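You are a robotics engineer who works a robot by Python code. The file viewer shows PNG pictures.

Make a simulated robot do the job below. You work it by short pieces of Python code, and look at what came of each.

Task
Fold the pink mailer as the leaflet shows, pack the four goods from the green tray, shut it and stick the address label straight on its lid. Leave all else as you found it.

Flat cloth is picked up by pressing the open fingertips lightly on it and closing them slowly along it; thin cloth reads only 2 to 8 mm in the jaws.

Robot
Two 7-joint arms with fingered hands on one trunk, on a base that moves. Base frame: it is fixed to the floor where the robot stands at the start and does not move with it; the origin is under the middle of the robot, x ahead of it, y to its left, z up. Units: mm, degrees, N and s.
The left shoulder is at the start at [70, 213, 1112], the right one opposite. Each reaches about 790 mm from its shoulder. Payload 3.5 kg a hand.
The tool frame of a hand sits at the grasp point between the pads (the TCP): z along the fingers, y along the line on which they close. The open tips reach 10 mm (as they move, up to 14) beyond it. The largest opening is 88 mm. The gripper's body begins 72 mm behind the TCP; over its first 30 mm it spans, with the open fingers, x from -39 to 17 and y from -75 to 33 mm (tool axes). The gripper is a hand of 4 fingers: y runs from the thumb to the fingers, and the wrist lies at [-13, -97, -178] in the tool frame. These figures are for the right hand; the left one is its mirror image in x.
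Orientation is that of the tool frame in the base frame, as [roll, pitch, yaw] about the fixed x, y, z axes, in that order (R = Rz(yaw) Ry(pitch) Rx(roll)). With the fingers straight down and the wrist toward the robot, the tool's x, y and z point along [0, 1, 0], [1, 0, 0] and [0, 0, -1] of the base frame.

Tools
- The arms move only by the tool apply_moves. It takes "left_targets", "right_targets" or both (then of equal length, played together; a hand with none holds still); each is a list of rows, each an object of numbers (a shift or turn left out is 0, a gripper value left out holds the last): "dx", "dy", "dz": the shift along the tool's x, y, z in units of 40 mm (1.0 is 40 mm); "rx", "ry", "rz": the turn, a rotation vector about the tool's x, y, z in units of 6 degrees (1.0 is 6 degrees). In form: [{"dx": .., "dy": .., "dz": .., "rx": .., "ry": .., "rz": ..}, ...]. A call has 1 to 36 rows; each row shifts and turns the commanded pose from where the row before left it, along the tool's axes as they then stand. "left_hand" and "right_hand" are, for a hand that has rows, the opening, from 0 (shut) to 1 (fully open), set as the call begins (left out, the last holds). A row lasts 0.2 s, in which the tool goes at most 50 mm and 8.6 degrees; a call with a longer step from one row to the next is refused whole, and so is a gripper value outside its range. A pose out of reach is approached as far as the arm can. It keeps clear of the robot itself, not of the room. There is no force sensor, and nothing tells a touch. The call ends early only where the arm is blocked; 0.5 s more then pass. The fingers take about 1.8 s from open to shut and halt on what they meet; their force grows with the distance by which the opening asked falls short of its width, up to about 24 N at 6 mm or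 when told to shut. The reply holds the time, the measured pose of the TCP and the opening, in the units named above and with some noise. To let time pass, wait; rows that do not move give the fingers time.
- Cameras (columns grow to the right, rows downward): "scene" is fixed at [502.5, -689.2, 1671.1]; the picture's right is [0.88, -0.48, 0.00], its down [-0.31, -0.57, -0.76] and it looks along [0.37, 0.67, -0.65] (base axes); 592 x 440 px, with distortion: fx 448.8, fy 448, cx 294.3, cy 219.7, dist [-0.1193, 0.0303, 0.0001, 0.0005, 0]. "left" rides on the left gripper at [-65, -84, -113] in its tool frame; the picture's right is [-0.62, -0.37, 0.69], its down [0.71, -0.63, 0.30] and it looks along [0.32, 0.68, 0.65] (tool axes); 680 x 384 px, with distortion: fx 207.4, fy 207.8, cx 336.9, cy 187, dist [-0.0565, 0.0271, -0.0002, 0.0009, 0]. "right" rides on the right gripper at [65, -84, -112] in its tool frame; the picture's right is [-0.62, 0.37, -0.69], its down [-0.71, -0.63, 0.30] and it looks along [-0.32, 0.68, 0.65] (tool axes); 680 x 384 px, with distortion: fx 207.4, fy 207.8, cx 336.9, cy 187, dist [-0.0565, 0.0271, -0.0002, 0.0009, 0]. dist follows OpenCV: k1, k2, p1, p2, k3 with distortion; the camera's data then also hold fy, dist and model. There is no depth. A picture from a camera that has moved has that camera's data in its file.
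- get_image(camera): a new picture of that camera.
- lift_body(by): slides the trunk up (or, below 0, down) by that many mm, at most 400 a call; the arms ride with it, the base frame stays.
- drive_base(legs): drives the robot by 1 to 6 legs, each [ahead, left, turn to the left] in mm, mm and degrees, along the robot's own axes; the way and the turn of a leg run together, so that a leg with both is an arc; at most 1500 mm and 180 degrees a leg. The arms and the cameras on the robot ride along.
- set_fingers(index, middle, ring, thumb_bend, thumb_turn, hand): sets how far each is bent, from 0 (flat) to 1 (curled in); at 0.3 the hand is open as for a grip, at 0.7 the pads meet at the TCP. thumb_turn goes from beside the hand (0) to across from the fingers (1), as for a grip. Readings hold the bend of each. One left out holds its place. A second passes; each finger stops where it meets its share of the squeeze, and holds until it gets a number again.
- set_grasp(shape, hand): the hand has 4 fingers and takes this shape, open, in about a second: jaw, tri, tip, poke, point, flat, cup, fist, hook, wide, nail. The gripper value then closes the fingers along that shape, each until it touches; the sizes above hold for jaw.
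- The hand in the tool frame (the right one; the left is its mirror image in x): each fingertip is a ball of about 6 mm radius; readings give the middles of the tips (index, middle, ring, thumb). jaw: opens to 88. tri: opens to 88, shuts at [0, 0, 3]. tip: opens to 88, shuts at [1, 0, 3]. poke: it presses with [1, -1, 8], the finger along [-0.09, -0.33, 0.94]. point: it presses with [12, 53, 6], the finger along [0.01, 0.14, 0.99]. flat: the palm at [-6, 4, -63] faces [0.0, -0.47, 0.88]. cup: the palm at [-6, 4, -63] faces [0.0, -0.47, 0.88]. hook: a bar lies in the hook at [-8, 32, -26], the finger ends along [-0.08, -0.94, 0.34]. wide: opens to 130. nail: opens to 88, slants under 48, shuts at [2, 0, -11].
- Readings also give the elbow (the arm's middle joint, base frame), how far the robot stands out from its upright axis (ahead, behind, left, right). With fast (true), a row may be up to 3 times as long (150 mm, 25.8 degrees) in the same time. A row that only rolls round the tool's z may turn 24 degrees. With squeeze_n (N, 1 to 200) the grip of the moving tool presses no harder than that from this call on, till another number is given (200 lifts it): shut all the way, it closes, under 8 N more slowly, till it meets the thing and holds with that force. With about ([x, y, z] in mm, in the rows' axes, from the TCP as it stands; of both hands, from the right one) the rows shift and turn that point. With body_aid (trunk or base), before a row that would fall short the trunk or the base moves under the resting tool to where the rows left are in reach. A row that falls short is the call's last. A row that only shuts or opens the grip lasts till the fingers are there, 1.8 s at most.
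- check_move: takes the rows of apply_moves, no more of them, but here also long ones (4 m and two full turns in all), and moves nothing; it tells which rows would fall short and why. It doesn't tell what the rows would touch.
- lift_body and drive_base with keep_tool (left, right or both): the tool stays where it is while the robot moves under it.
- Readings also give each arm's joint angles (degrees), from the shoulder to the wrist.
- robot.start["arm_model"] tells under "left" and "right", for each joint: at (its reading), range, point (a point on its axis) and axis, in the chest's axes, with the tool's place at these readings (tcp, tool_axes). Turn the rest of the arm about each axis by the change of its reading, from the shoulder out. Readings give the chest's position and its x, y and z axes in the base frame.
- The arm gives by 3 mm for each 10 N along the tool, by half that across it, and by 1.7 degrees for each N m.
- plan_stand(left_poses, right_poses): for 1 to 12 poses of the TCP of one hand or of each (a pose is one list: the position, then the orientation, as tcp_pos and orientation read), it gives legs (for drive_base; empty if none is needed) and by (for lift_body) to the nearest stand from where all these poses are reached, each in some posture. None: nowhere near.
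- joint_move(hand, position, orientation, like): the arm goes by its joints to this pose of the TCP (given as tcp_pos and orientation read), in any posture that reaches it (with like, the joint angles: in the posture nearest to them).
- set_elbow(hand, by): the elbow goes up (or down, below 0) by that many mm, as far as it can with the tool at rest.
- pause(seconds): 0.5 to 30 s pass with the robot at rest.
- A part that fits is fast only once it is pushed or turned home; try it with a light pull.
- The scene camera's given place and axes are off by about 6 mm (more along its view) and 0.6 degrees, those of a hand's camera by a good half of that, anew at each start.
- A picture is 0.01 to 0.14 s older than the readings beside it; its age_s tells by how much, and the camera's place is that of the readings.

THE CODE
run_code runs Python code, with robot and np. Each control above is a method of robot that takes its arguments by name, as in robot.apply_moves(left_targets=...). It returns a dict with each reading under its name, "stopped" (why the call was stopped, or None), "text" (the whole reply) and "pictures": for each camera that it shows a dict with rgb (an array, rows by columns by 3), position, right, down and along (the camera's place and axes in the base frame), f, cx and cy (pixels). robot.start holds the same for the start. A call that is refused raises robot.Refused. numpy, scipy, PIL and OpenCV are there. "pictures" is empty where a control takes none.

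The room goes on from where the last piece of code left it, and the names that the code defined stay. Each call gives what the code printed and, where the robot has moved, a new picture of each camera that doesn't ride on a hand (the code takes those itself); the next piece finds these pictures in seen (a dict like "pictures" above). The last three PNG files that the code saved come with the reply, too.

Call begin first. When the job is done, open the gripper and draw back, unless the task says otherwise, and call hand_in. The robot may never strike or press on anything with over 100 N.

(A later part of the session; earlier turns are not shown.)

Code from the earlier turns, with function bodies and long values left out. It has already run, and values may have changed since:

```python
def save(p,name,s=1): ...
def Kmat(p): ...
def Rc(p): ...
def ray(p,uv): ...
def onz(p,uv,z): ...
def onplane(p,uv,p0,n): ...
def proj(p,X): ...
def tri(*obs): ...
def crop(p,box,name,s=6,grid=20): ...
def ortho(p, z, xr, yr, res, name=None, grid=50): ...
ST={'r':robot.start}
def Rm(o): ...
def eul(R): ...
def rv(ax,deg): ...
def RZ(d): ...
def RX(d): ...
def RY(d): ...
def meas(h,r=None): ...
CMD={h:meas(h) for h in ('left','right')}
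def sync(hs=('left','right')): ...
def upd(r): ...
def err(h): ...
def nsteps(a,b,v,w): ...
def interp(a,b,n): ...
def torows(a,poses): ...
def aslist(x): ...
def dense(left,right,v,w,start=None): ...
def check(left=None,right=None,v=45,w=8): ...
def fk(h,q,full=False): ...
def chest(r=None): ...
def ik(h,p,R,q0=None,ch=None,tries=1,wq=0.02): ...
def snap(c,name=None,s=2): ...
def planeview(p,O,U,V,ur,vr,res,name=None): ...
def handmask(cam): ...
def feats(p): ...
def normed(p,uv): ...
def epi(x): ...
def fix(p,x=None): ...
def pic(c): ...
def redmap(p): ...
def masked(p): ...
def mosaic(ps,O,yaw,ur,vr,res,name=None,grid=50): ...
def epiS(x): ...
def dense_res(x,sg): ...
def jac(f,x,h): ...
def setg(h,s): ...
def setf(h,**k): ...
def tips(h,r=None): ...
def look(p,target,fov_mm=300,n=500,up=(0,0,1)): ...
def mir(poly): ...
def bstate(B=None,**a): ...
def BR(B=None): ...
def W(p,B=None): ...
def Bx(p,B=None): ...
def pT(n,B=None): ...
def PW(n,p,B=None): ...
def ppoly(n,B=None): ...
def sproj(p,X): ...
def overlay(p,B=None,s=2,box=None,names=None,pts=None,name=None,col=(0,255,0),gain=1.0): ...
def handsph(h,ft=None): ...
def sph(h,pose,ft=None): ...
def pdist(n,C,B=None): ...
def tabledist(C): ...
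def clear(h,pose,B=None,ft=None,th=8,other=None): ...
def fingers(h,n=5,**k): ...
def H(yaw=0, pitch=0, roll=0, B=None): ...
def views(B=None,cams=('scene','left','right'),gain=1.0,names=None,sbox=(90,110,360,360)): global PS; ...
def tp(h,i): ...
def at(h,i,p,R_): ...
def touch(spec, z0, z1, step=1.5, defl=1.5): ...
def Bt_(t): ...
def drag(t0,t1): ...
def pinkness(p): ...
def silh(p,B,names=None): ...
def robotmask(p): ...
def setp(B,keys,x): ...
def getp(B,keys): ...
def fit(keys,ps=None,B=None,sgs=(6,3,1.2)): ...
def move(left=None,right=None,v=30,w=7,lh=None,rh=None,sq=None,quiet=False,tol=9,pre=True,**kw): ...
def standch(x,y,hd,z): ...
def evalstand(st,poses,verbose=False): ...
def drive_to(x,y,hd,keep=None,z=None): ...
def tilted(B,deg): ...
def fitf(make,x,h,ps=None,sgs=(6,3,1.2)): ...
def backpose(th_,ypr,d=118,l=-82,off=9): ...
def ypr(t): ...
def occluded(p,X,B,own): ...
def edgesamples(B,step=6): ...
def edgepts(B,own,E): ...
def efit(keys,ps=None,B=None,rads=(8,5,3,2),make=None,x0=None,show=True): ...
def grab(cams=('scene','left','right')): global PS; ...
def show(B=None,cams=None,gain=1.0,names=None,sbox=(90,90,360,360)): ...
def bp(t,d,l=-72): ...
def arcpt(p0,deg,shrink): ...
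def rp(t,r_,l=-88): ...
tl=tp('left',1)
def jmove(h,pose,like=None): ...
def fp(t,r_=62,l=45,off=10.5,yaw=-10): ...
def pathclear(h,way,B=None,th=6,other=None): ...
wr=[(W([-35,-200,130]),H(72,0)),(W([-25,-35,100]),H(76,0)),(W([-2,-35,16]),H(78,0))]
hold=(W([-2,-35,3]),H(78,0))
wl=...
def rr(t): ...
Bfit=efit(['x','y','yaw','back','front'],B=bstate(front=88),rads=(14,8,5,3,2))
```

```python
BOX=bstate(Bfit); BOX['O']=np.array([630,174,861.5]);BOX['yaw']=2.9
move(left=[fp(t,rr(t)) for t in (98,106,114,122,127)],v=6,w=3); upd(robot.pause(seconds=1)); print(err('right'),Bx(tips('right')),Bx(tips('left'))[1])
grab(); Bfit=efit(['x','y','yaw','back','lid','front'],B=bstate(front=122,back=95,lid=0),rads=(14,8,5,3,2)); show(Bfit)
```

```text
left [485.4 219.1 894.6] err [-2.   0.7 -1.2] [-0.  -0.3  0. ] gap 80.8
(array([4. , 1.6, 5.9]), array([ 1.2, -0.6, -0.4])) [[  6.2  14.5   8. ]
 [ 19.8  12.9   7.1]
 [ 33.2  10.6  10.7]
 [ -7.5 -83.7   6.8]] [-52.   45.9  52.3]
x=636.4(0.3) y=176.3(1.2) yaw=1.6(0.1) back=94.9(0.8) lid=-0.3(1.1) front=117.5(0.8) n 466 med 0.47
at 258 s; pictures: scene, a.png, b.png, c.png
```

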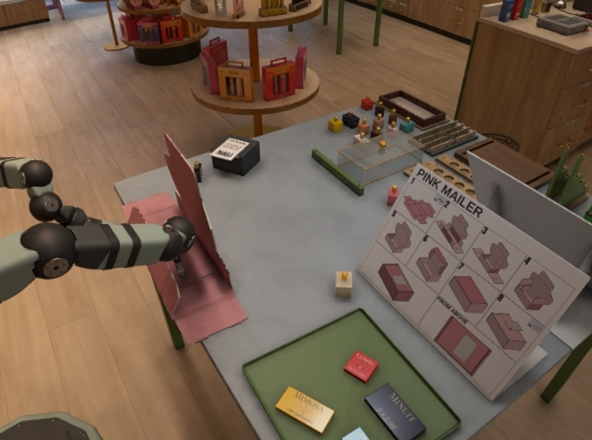

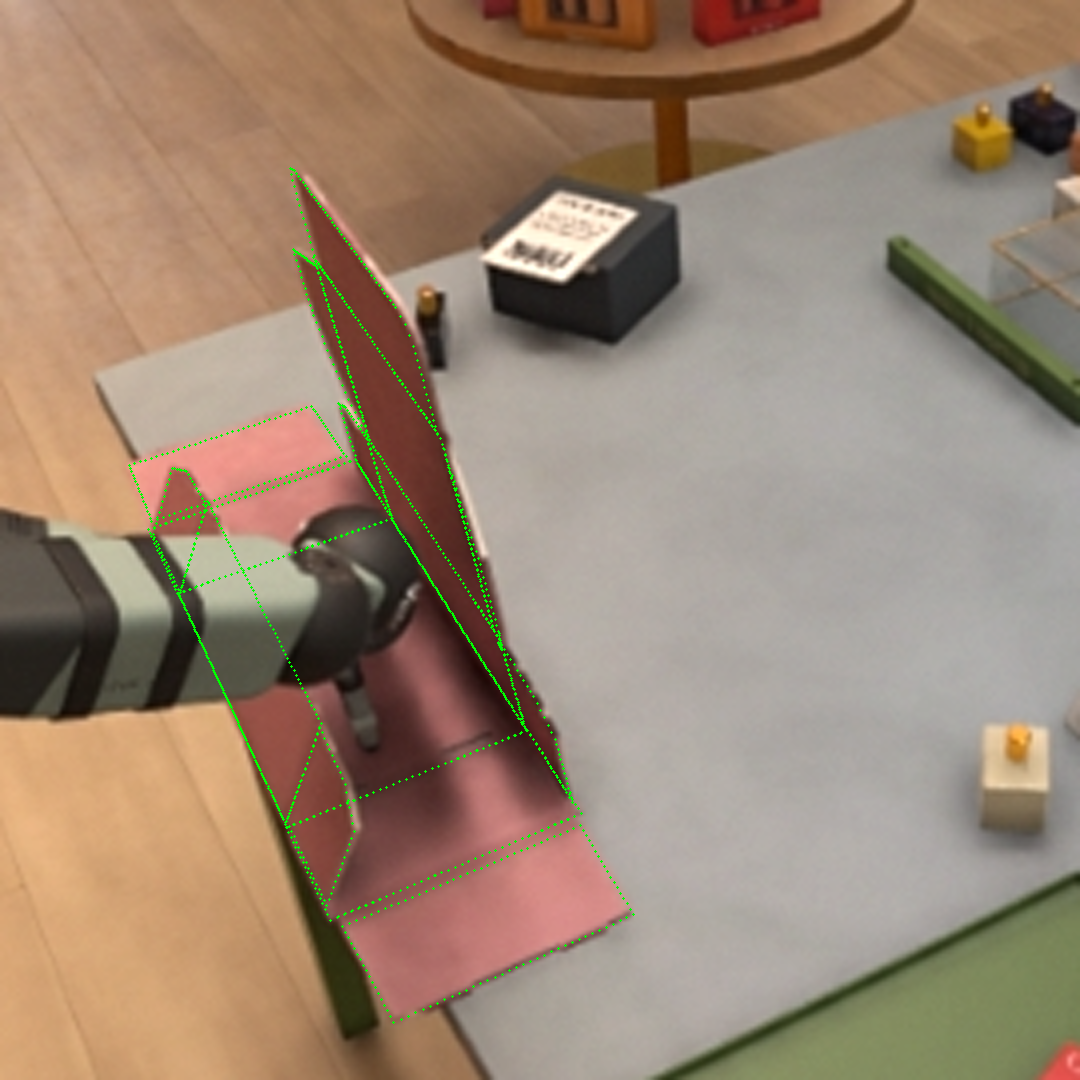

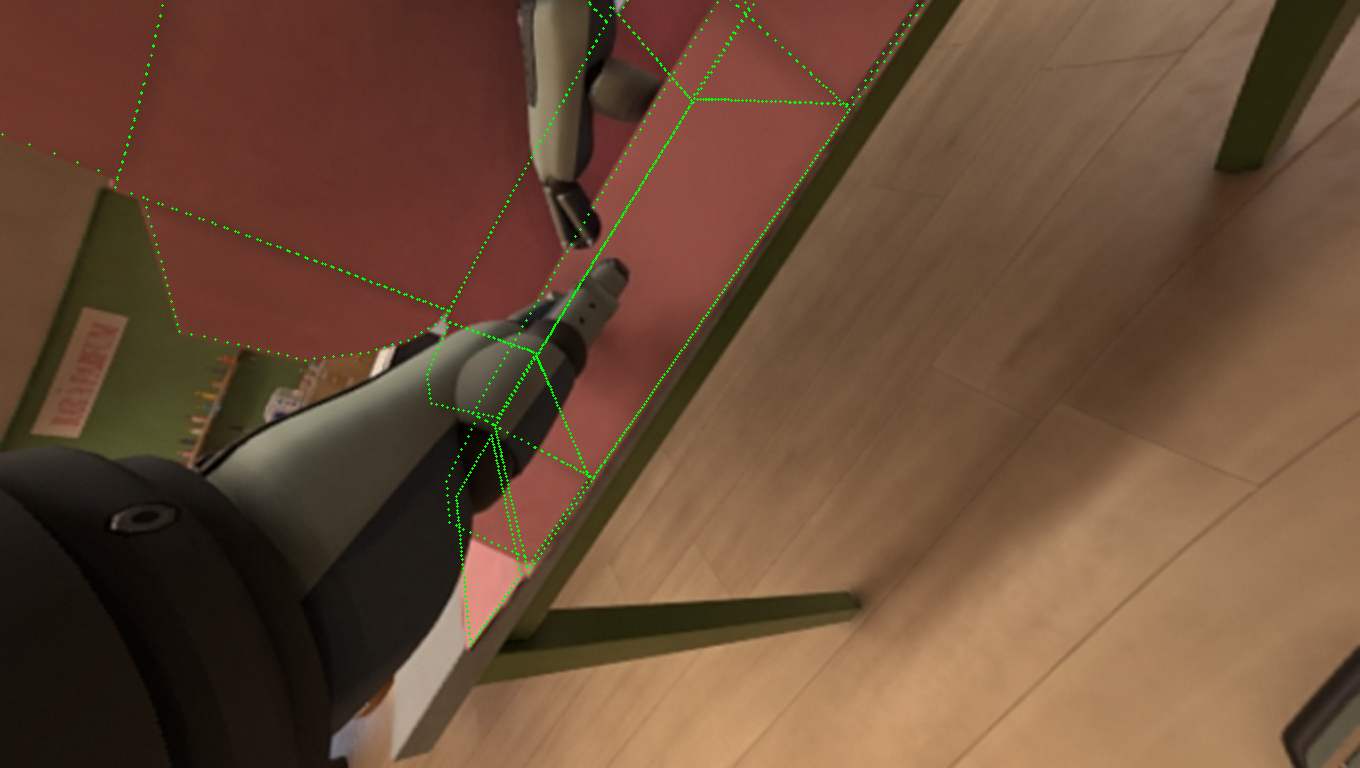

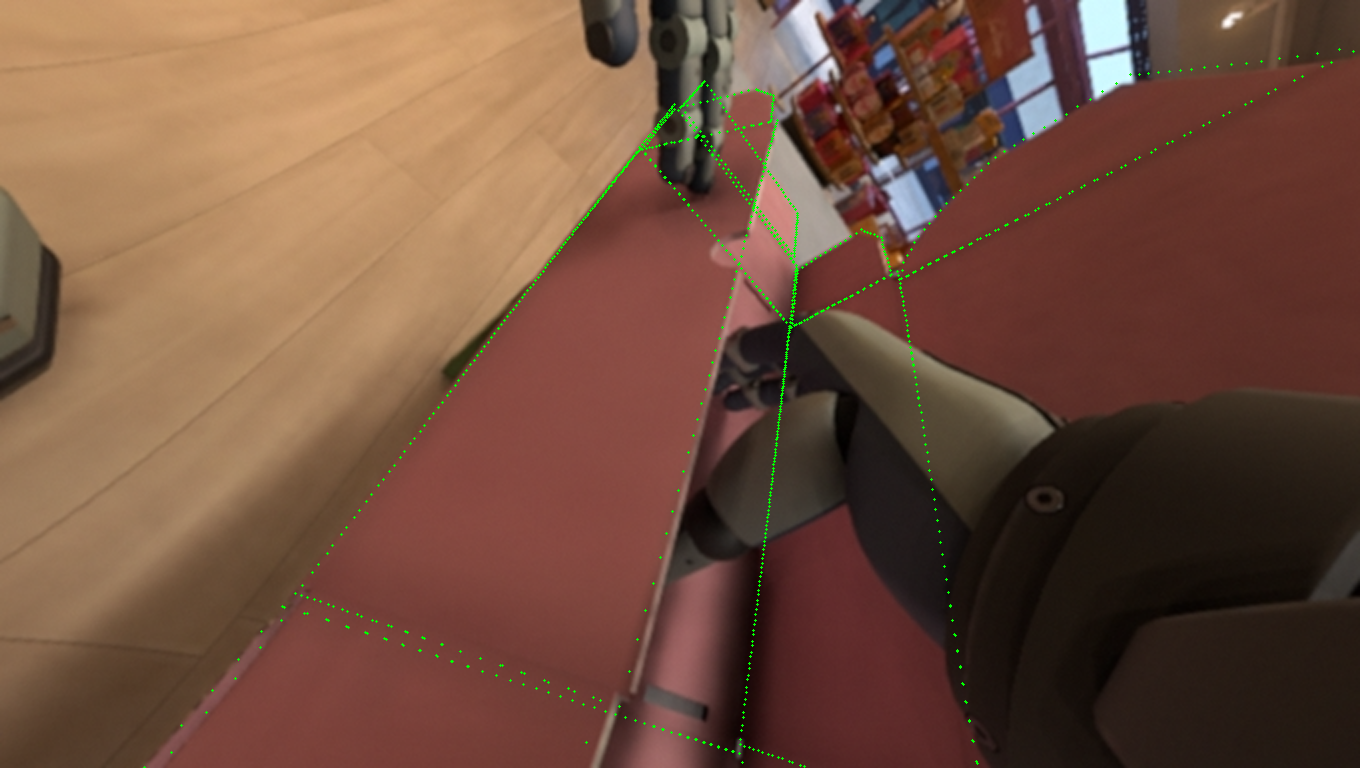

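```python
BOX=bstate(Bfit)
cur=CMD['left']; p0=Bx(cur[0]+cur[1]@tl); print(p0)
move(left=at('left',tl,W(p0+[5,0,-5]),cur[1]),v=3); upd(robot.pause(seconds=1))
grab(); Bfit=efit(['x','y','yaw','back','lid','front'],B=bstate(front=123),rads=(8,5,3,2)); BOX=bstate(Bfit)
move(left=[fp(t,56) for t in (120,110,100,90,80,68)],v=9,w=3); upd(robot.pause(seconds=1))
grab(); BOX=efit(['x','y','yaw','back','lid','front'],B=bstate(front=90),rads=(12,8,5,3,2)); show()
```

```text
[-59.   41.7  51.2]
left [491.  219.9 889.2] err [-1.4  1.3 -1.6] [-0.  -0.4 -0.1] gap 80.8
x=635.9(0.3) y=176.2(1.2) yaw=1.6(0.1) back=94.4(0.8) lid=0.3(1.1) front=123.8(1.2) n 520 med 0.48
left [445.9 223.7 869.1] err [ 0.8  2.4 -2.1] [-0.1  0.1 -0. ] gap 80.8
x=636.3(0.4) y=177.0(1.2) yaw=1.6(0.1) back=94.4(0.8) lid=0.4(1.1) front=96.5(0.4) n 431 med 0.46
at 271 s; pictures: scene, a.png, b.png, c.png
```

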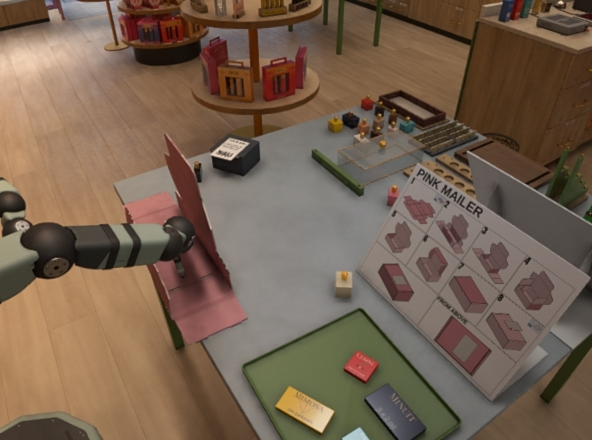

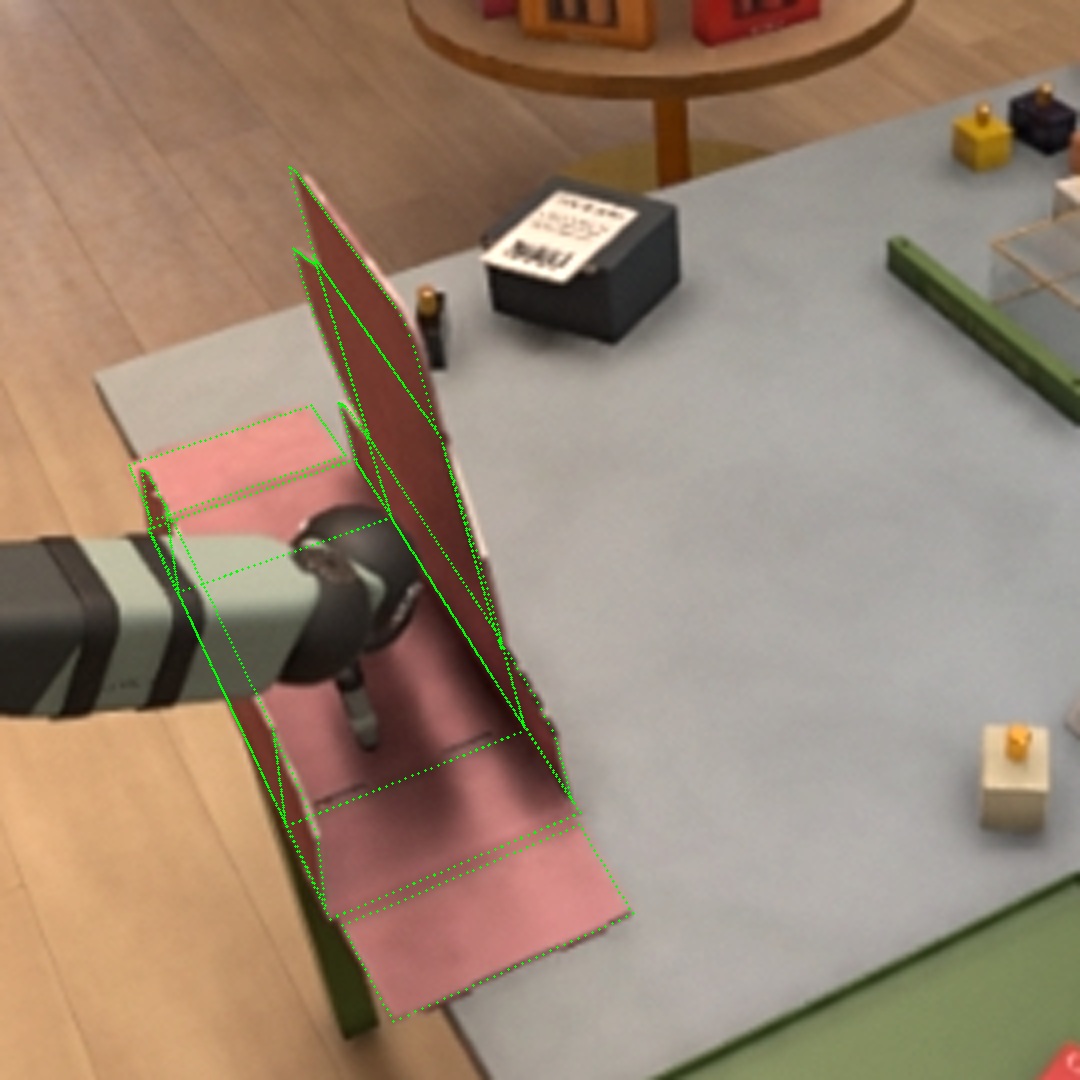

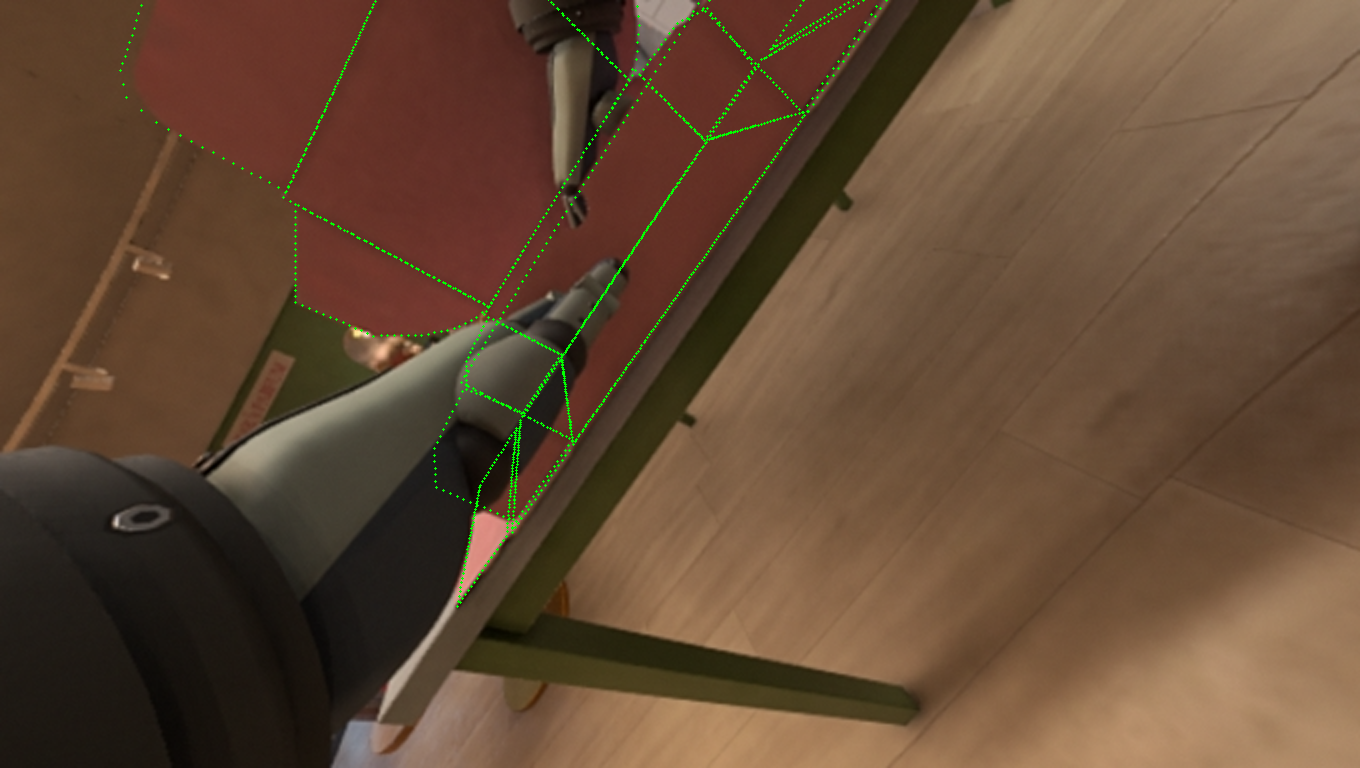

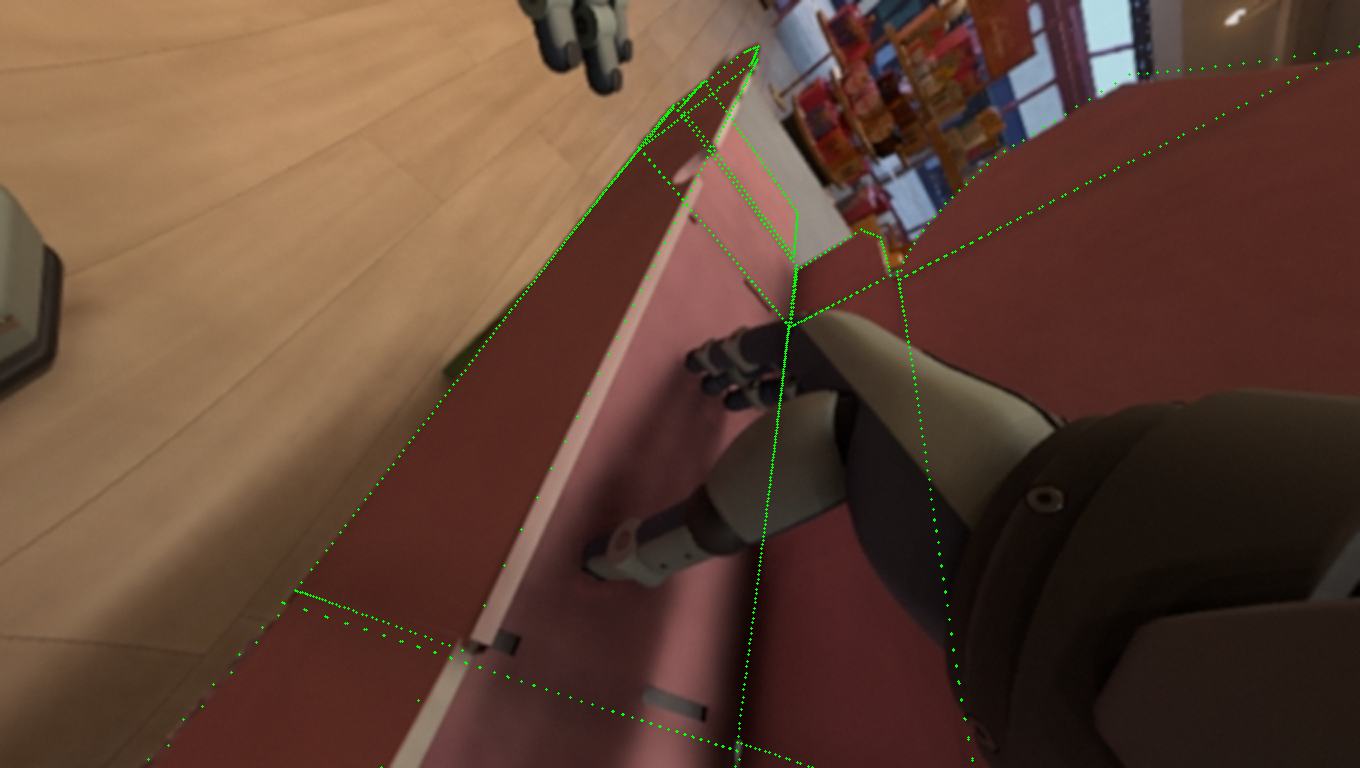

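```python
def lp(t,d=128,l=72): return at('left',tl,PW('lid',[77+d,l,8],bstate(back=t,lid=0)),H(-10,20))
way=[at('left',tl,W([-120,70,90]),H(-10,20)),at('left',tl,W([-60,72,128]),H(-10,20)),lp(102)]
print(pathclear('left',way,other=(meas('right'),None)),clear('left',lp(70),bstate(back=70),other=(meas('right'),None)))
move(left=way,v=20)
move(left=[lp(t) for t in (94,86,78,70)],v=8); upd(robot.pause(seconds=.5))
grab(); Bfit=efit(['x','y','yaw','back','lid'],B=bstate(back=73,lid=-3),rads=(12,8,5,3,2))
move(left=[lp(t) for t in (80,90,104)],v=12); upd(robot.pause(seconds=.5))
grab(); BOX=efit(['x','y','yaw','back','lid','front'],B=bstate(back=90),rads=(12,8,5,3,2)); show()
```

```text
{} {'lid': ('middle', 2.4)}
left [597.7 253.2 936.8] err [-0.7  0.4 -3.2] [0.2 0.1 0.2] gap 80.8
left [668.5 254.1 934.5] err [-0.6 -0.7 -5. ] [0.2 0.1 0.2] gap 80.8
x=636.4(0.1) y=176.9(1.2) yaw=1.7(0.1) back=70.5(1.1) lid=-2.0(1.6) n 416 med 0.47
left [594.5 252.7 937.2] err [ 0.4  0.1 -1.5] [ 0.1 -0.   0.1] gap 80.8
x=636.3(0.7) y=177.7(0.8) yaw=1.6(0.1) back=79.6(0.9) lid=-0.2(1.3) front=96.6(0.6) n 486 med 0.48
at 285 s; pictures: scene, a.png, b.png, c.png
```

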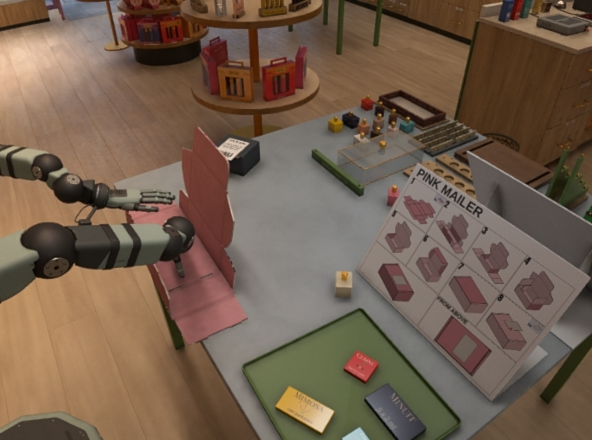

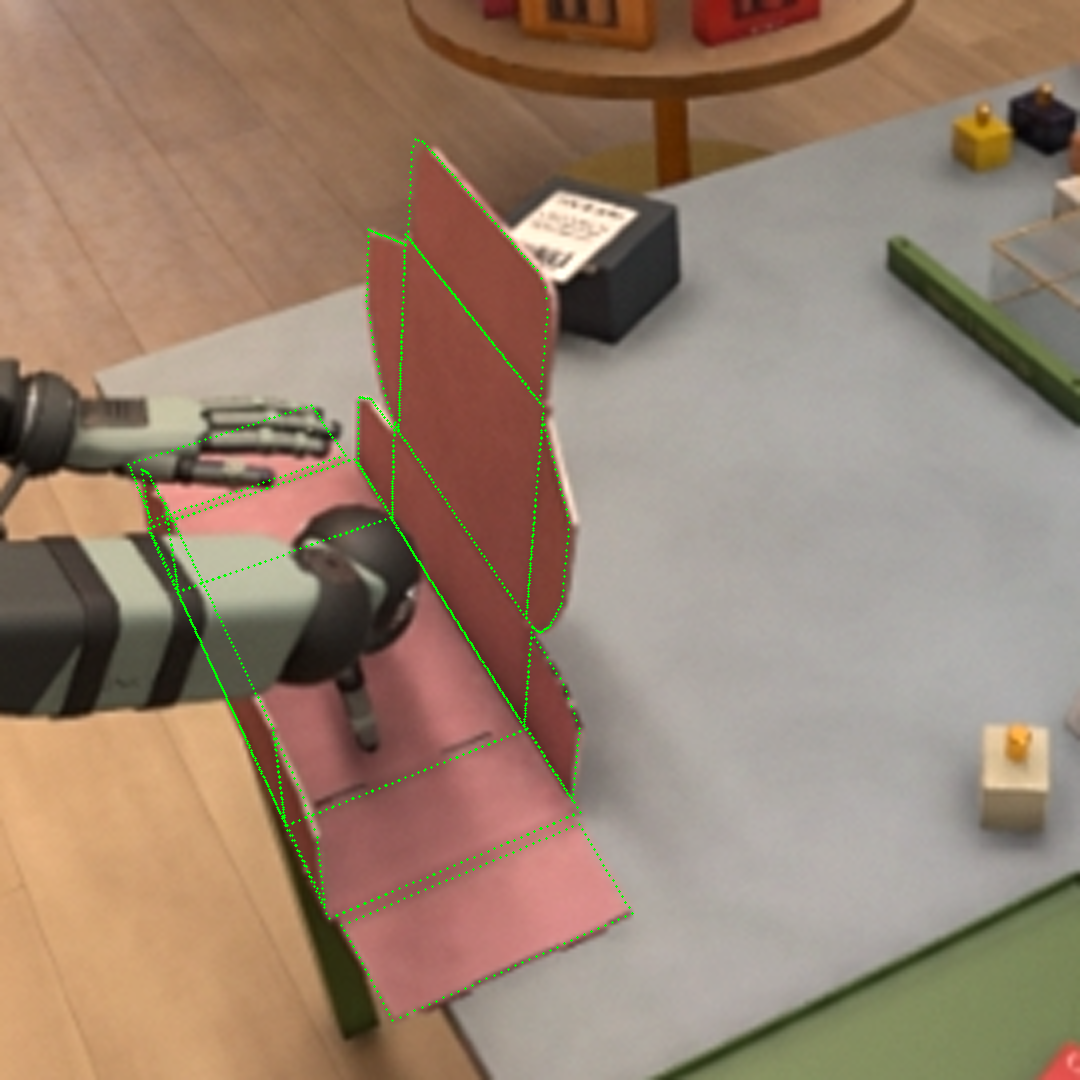

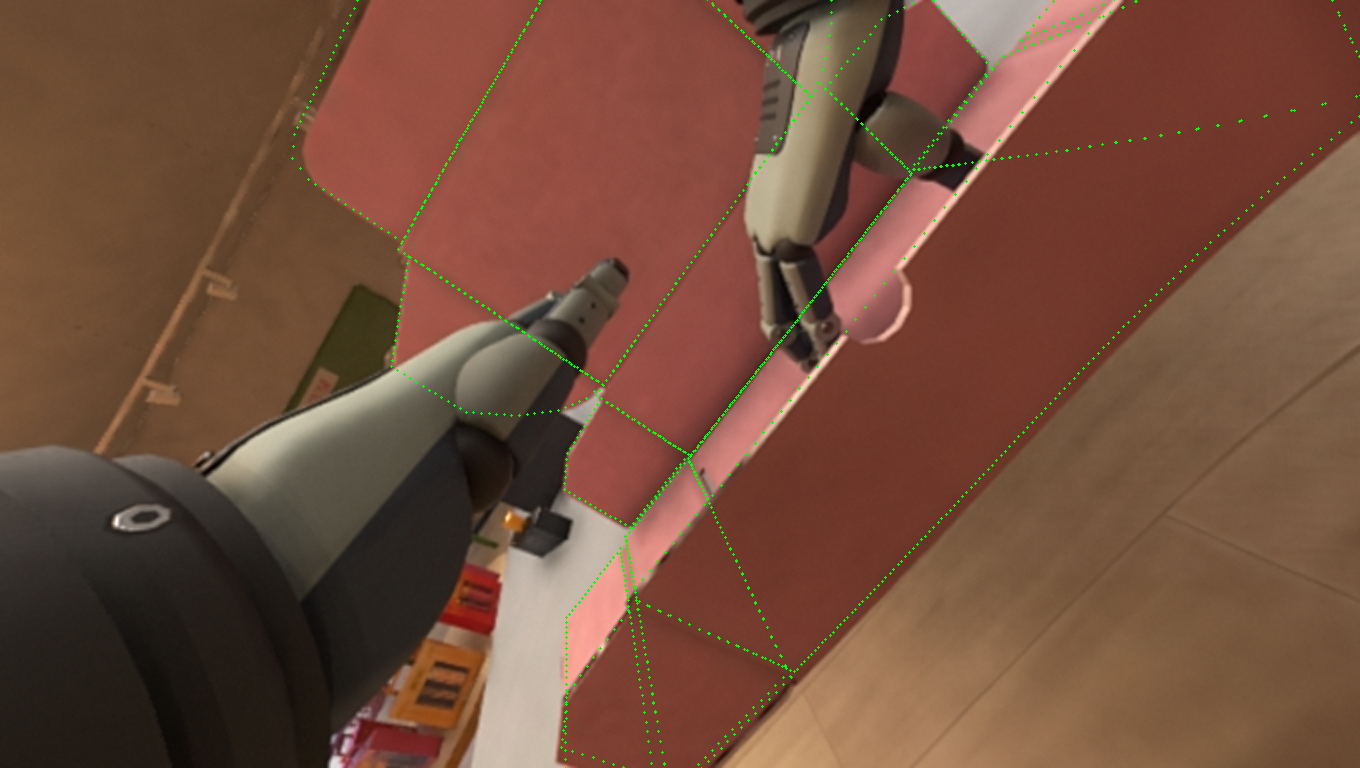

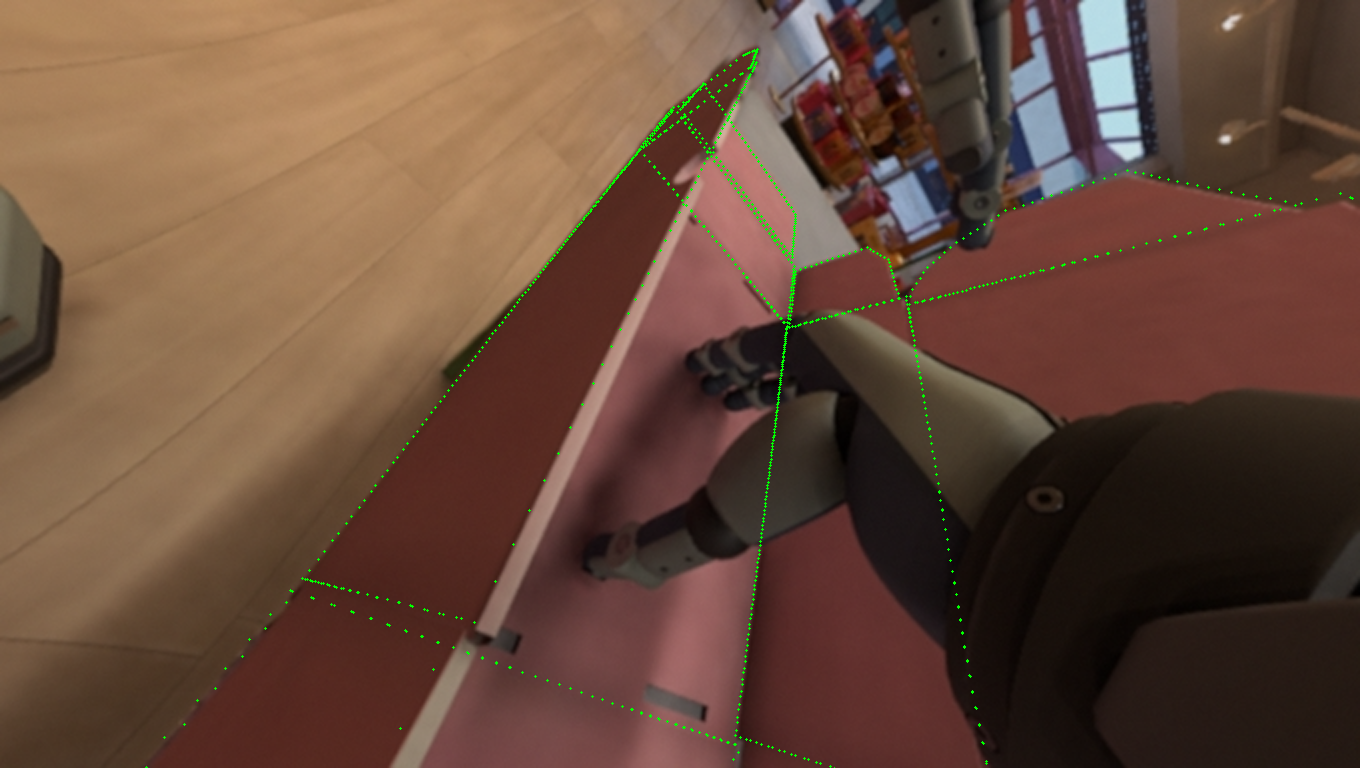

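```python
move(left=at('left',tl,W([-60,100,160]),H(-10,5)),v=20)
setg('left','jaw');upd(robot.pause(seconds=.8)); fm=tp('left',1); print(ST['r']['left_fingertips'])
def fq(t,r_=58): return at('left',fm,PW('front',[-77-r_,72,7.5],bstate(front=t)),H(-5,-8))
way=[at('left',fm,W([-45,72,110]),H(-5,-8)),fq(114)]
print(pathclear('left',way,other=(meas('right'),None)),clear('left',fq(78),bstate(front=78),other=(meas('right'),None)))
move(left=way,v=20)
move(left=[fq(t) for t in (100,90,80)],v=5); upd(robot.pause(seconds=.5)); print(Bx(tips('left')))
grab(); Bfit=efit(['x','y','yaw','front'],B=bstate(front=80),rads=(12,8,5,3,2))
move(left=[fq(t) for t in (95,112)],v=10); upd(robot.pause(seconds=.5))
grab(); BOX=efit(['x','y','yaw','back','lid','front'],B=bstate(front=90),rads=(12,8,5,3,2)); show(None,('left','right'))
```

```text
left [487.8 280.4 995.2] err [ 1.6  0.6 -2.9] [-0.1  0.1 -0. ] gap 80.8
[[-5.1, 48.9, 2.4], [9.3, 49.4, 3.1], [23.1, 50.8, 0.0], [0.1, -50.4, 1.5]]
{} {'front': ('index', 0.0)}
left [538.5 242.1 919. ] err [-0.2  0.2 -2.4] [ 0.2 -0.2  0.2] gap 81.1
left [508.7 242.1 928. ] err [ 3.1  1.1 -1.9] [ 0.2 -0.2  0.2] gap 81.1
[[ -77.8   58.1   57. ]
 [ -76.7   73.1   56.7]
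 [ -73.7   86.7   59.6]
 [-175.8   72.2   71.8]]
x=635.4(0.4) y=177.1(1.0) yaw=1.6(0.1) front=76.4(0.4) n 497 med 0.44
left [538.1 239.9 920.4] err [ 1.1 -1.9 -2. ] [ 0.1 -0.1  0.1] gap 87.5
x=635.2(0.4) y=176.7(1.2) yaw=1.7(0.1) back=79.0(1.0) lid=0.3(1.4) front=88.0(0.4) n 490 med 0.45
at 303 s; pictures: scene, a.png, b.png
```

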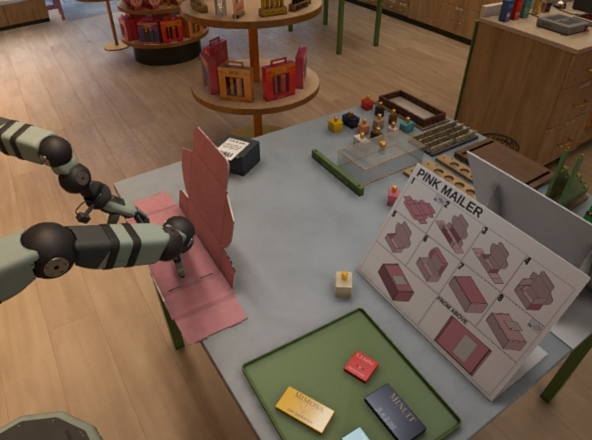

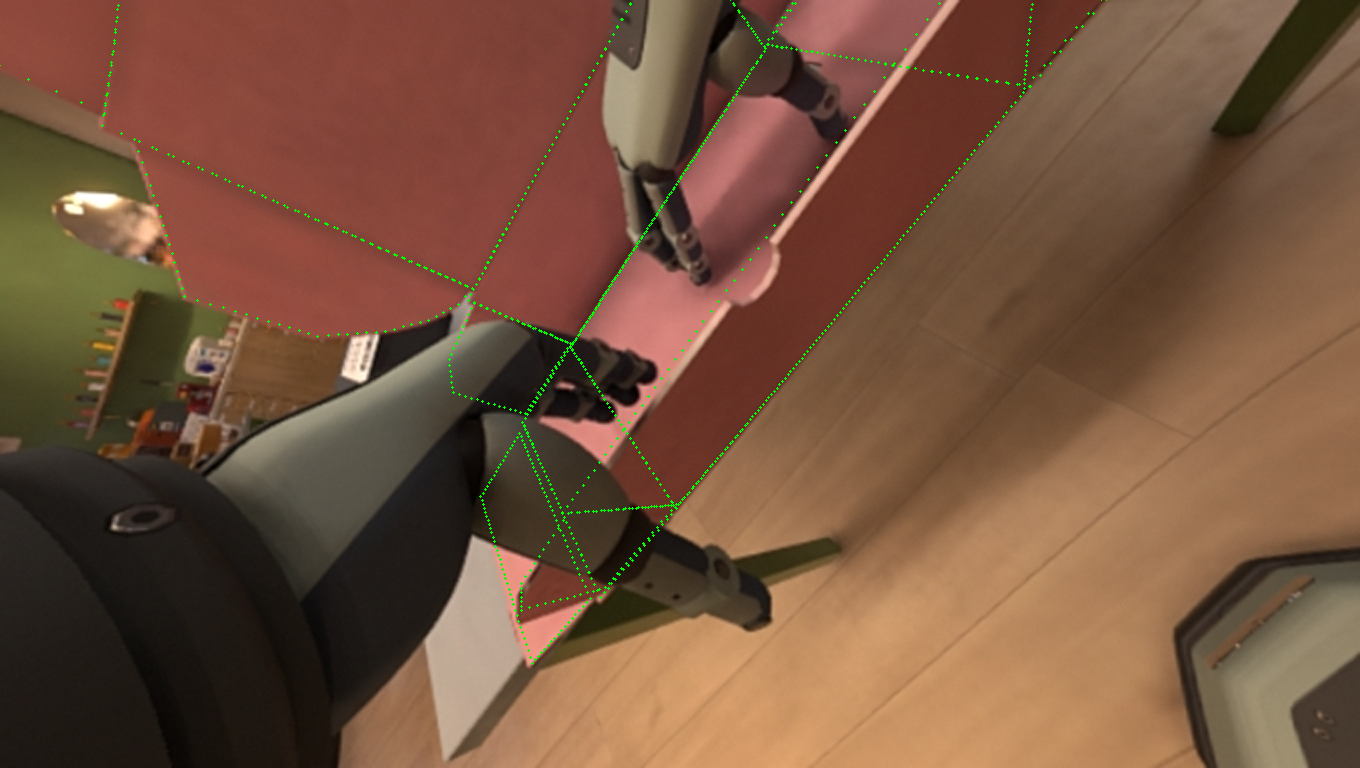

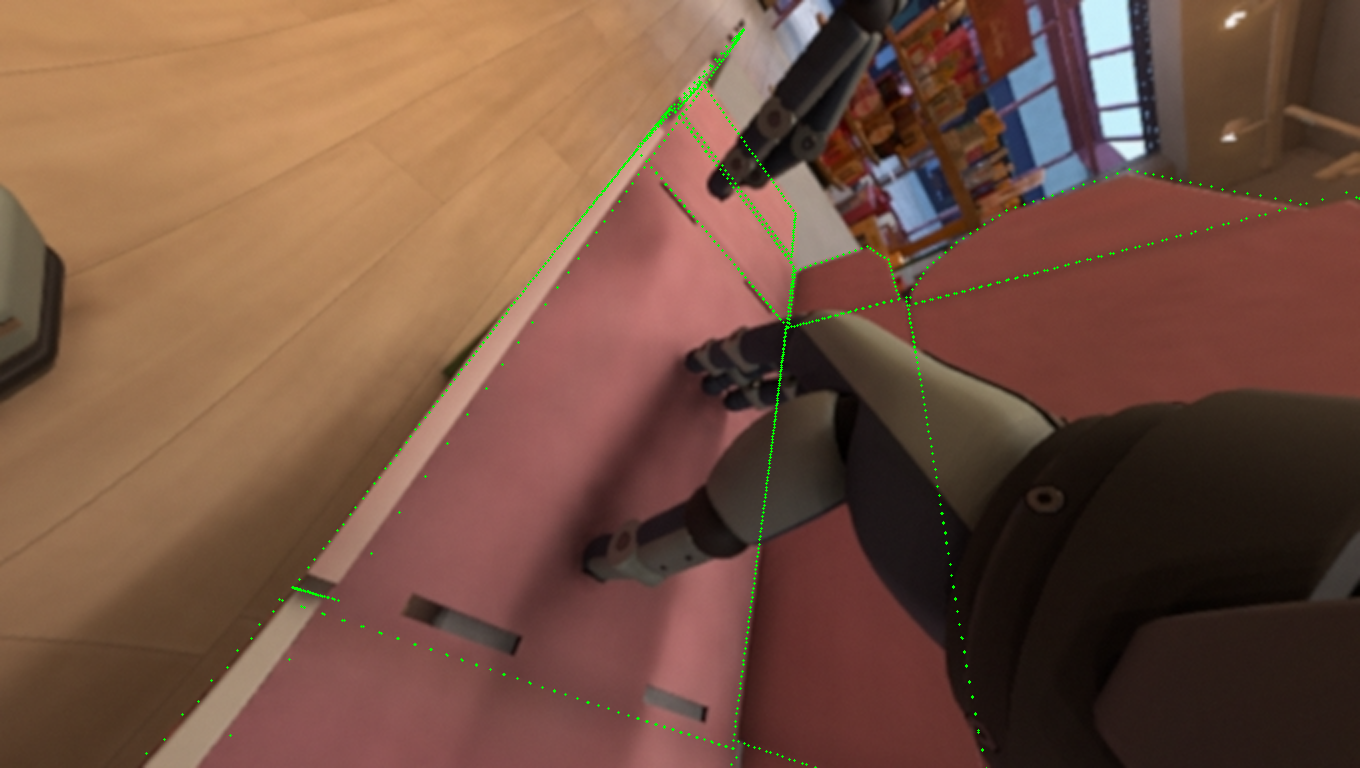

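```python
move(left=[at('left',fm,W([-50,72,110]),H(-5,-8)),at('left',fm,W([-30,260,130]),H(-45,0))],right=[(W([-2,-35,40]),H(78,0)),(W([-10,-60,115]),H(75,0)),(W([-20,-200,130]),H(70,0))],v=20)
setg('right','flat'); fingers('right',index=.42,middle=.42,ring=.42)
setg('left','poke'); fingers('left',index=0.05)
fr=tp('right',1); il=tp('left',0)
out=[]
for f_ in (-35,-25,-15):
  for l_ in (-70,-90):
    for yaw in (70,80,90):
      for pit in (5,12,20):
        a=at('right',fr,W([f_,l_,7]),H(yaw,pit)); c_=clear('right',a,bstate(back=123,duR=8),th=40)
        m=min((v[1],k,v[0]) for k,v in c_.items() if k not in('base','table','soR')); out.append((m,f_,l_,yaw,pit))
out.sort(reverse=True); print(out[:8])
```

```text
left [555.3 462.3 991.2] err [-0.  -0.6 -3.4] [-0.   0.1 -0.1] gap 87.5
right [620.6 -24.7 990.3] err [-0.4 -1.  -1.2] [0.  0.1 0. ] gap 81.0
right [0.42, 0.42, 0.42, 0.34, 0.2] [[4.5, 36.8, 4.1], [-10.2, 37.1, 2.1], [-23.0, 37.2, -0.2], [32.6, 46.8, -38.5]]
left [0.04, 0.93, 0.95, 1.0, 0.96] [[-8.3, 76.1, -14.9], [7.5, -2.8, -39.1], [21.4, -6.0, -45.4], [-8.6, -2.7, -32.2]]
[((13.1, 'duR', 'wrist'), -15, -90, 70, 12), ((12.3, 'duR', 'palm'), -15, -90, 80, 20), ((7.9, 'duR', 'wrist'), -15, -70, 80, 20), ((5.9, 'feR', 'palm'), -15, -90, 70, 20), ((5.7, 'front', 'thumb'), -25, -90, 80, 12), ((4.9, 'front', 'thumb'), -25, -90, 90, 20), ((4.7, 'front', 'thumb'), -25, -70, 80, 20), ((4.7, 'front', 'thumb'), -25, -90, 80, 20)]
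at 322 s; pictures: scene
```

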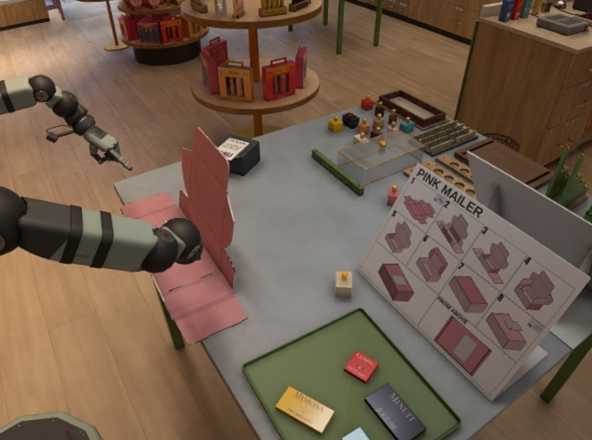

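```python
hold=at('right',fr,W([-12,-90,0]),H(70,12))
def lb(t,r_=95,l=30,off=10): return at('left',il,PW('lid',[77+r_,l,-off],bstate(back=t,lid=0)),H(-104,22))
for t in (70,80,100,123): print(t,clear('left',lb(t),bstate(back=max(t,80)),th=15))
pre=[at('left',il,W([60,260,130]),H(-80,15)),at('left',il,W([125,230,100]),H(-100,22)),lb(68)]
print(pathclear('left',pre,th=10))
poses=[('left',p) for p in pre+[lb(123)]]+[('right',hold),('right',at('right',fr,W([-12,-90,110]),H(70,12)))]
for st in [(180,277,-17,1200),(200,250,-15,1200),(220,230,-10,1200),(200,250,-22,1200),(220,200,-15,1230),(240,220,-12,1200)]:
    print(st,round(evalstand(st,poses),1))
```

```text
70 {}
80 {'back': ('index', 11.7), 'lid': ('index1', 2.2), 'duL': ('palm', 10.6)}
100 {'back': ('index', 11.7), 'lid': ('index', 2.5)}
123 {'back': ('thumb', 11.0), 'lid': ('index', 2.5), 'beL': ('thumb', 12.1), 'duL': ('thumb', 12.2)}
{'blackbottle': ('thumb1', 17.9, 0.6304347826086957)}
(180, 277, -17, 1200) 29.5
(200, 250, -15, 1200) 28.1
(220, 230, -10, 1200) 25.3
(200, 250, -22, 1200) 20.1
(220, 200, -15, 1230) 22.0
(240, 220, -12, 1200) 20.5
at 322 s; pictures: none, as the robot has not moved
```

```python
drive_to(110,200,-4,'both',1200)
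move(left=at('left',il,W([30,260,130]),H(-68,12)))
drive_to(190,265,-16,'both')
print(ST['r']['left_joint angles'],ST['r']['right_joint angles'])
wr=[at('right',fr,W([-12,-110,110]),H(70,12)),at('right',fr,W([-12,-90,16]),H(70,12))]
print(pathclear('right',wr))
move(right=wr,v=20); move(right=hold,v=4); print(Bx(tips('right')))
move(left=pre[1:],v=20)
grab(); BOX=efit(['x','y','yaw','back','lid','front']); show()
```

```text
[110.1, 203.6, -4.5] [112.8, 201.3, 1200.5] [('left', array([-0.1, -2.2, -2.6])), ('right', array([-2.5, -3.8, -1.3]))]
left [637.2 503.4 962.1] err [ 0.6 -2.8  1. ] [0.  0.  0.3] gap 66.9
 [186.5, 262.9, -15.8] [191.5, 262.5, 1200.5] [('left', array([ 0.2, -2.6,  0.5])), ('right', array([0.9, 0.1, 0.2]))]
[106.9, 105.6, 70.7, 118.6, 48.3, -22.8, -120.2] [130.7, 7.1, -12.7, 93.4, -51.6, -32.5, -69.9]
{}
right [604.6  55.2 871.6] err [ 0.1  0.4 -0.2] [-0.3 -0.   0. ] gap 36.7
right [605.4  54.6 863.7] err [ 0.9 -0.2  7.9] [ 0.8 -0.9  0. ] gap 36.7
[[-25.  -85.1   6.4]
 [-13.2 -89.3   7.5]
 [  0.6 -95.   11. ]
 [-51.8 -75.2  49.9]]
left [779.5 274.4 903.9] err [1.4 2.4 0.4] [-0.2 -0.2 -0.2] gap 66.9
x=635.9(0.3) y=177.0(0.7) yaw=1.8(0.1) back=80.1(0.4) lid=-2.8(0.5) front=85.7(0.7) n 641 med 0.42
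at 341 s; pictures: scene, a.png, b.png, c.png
```

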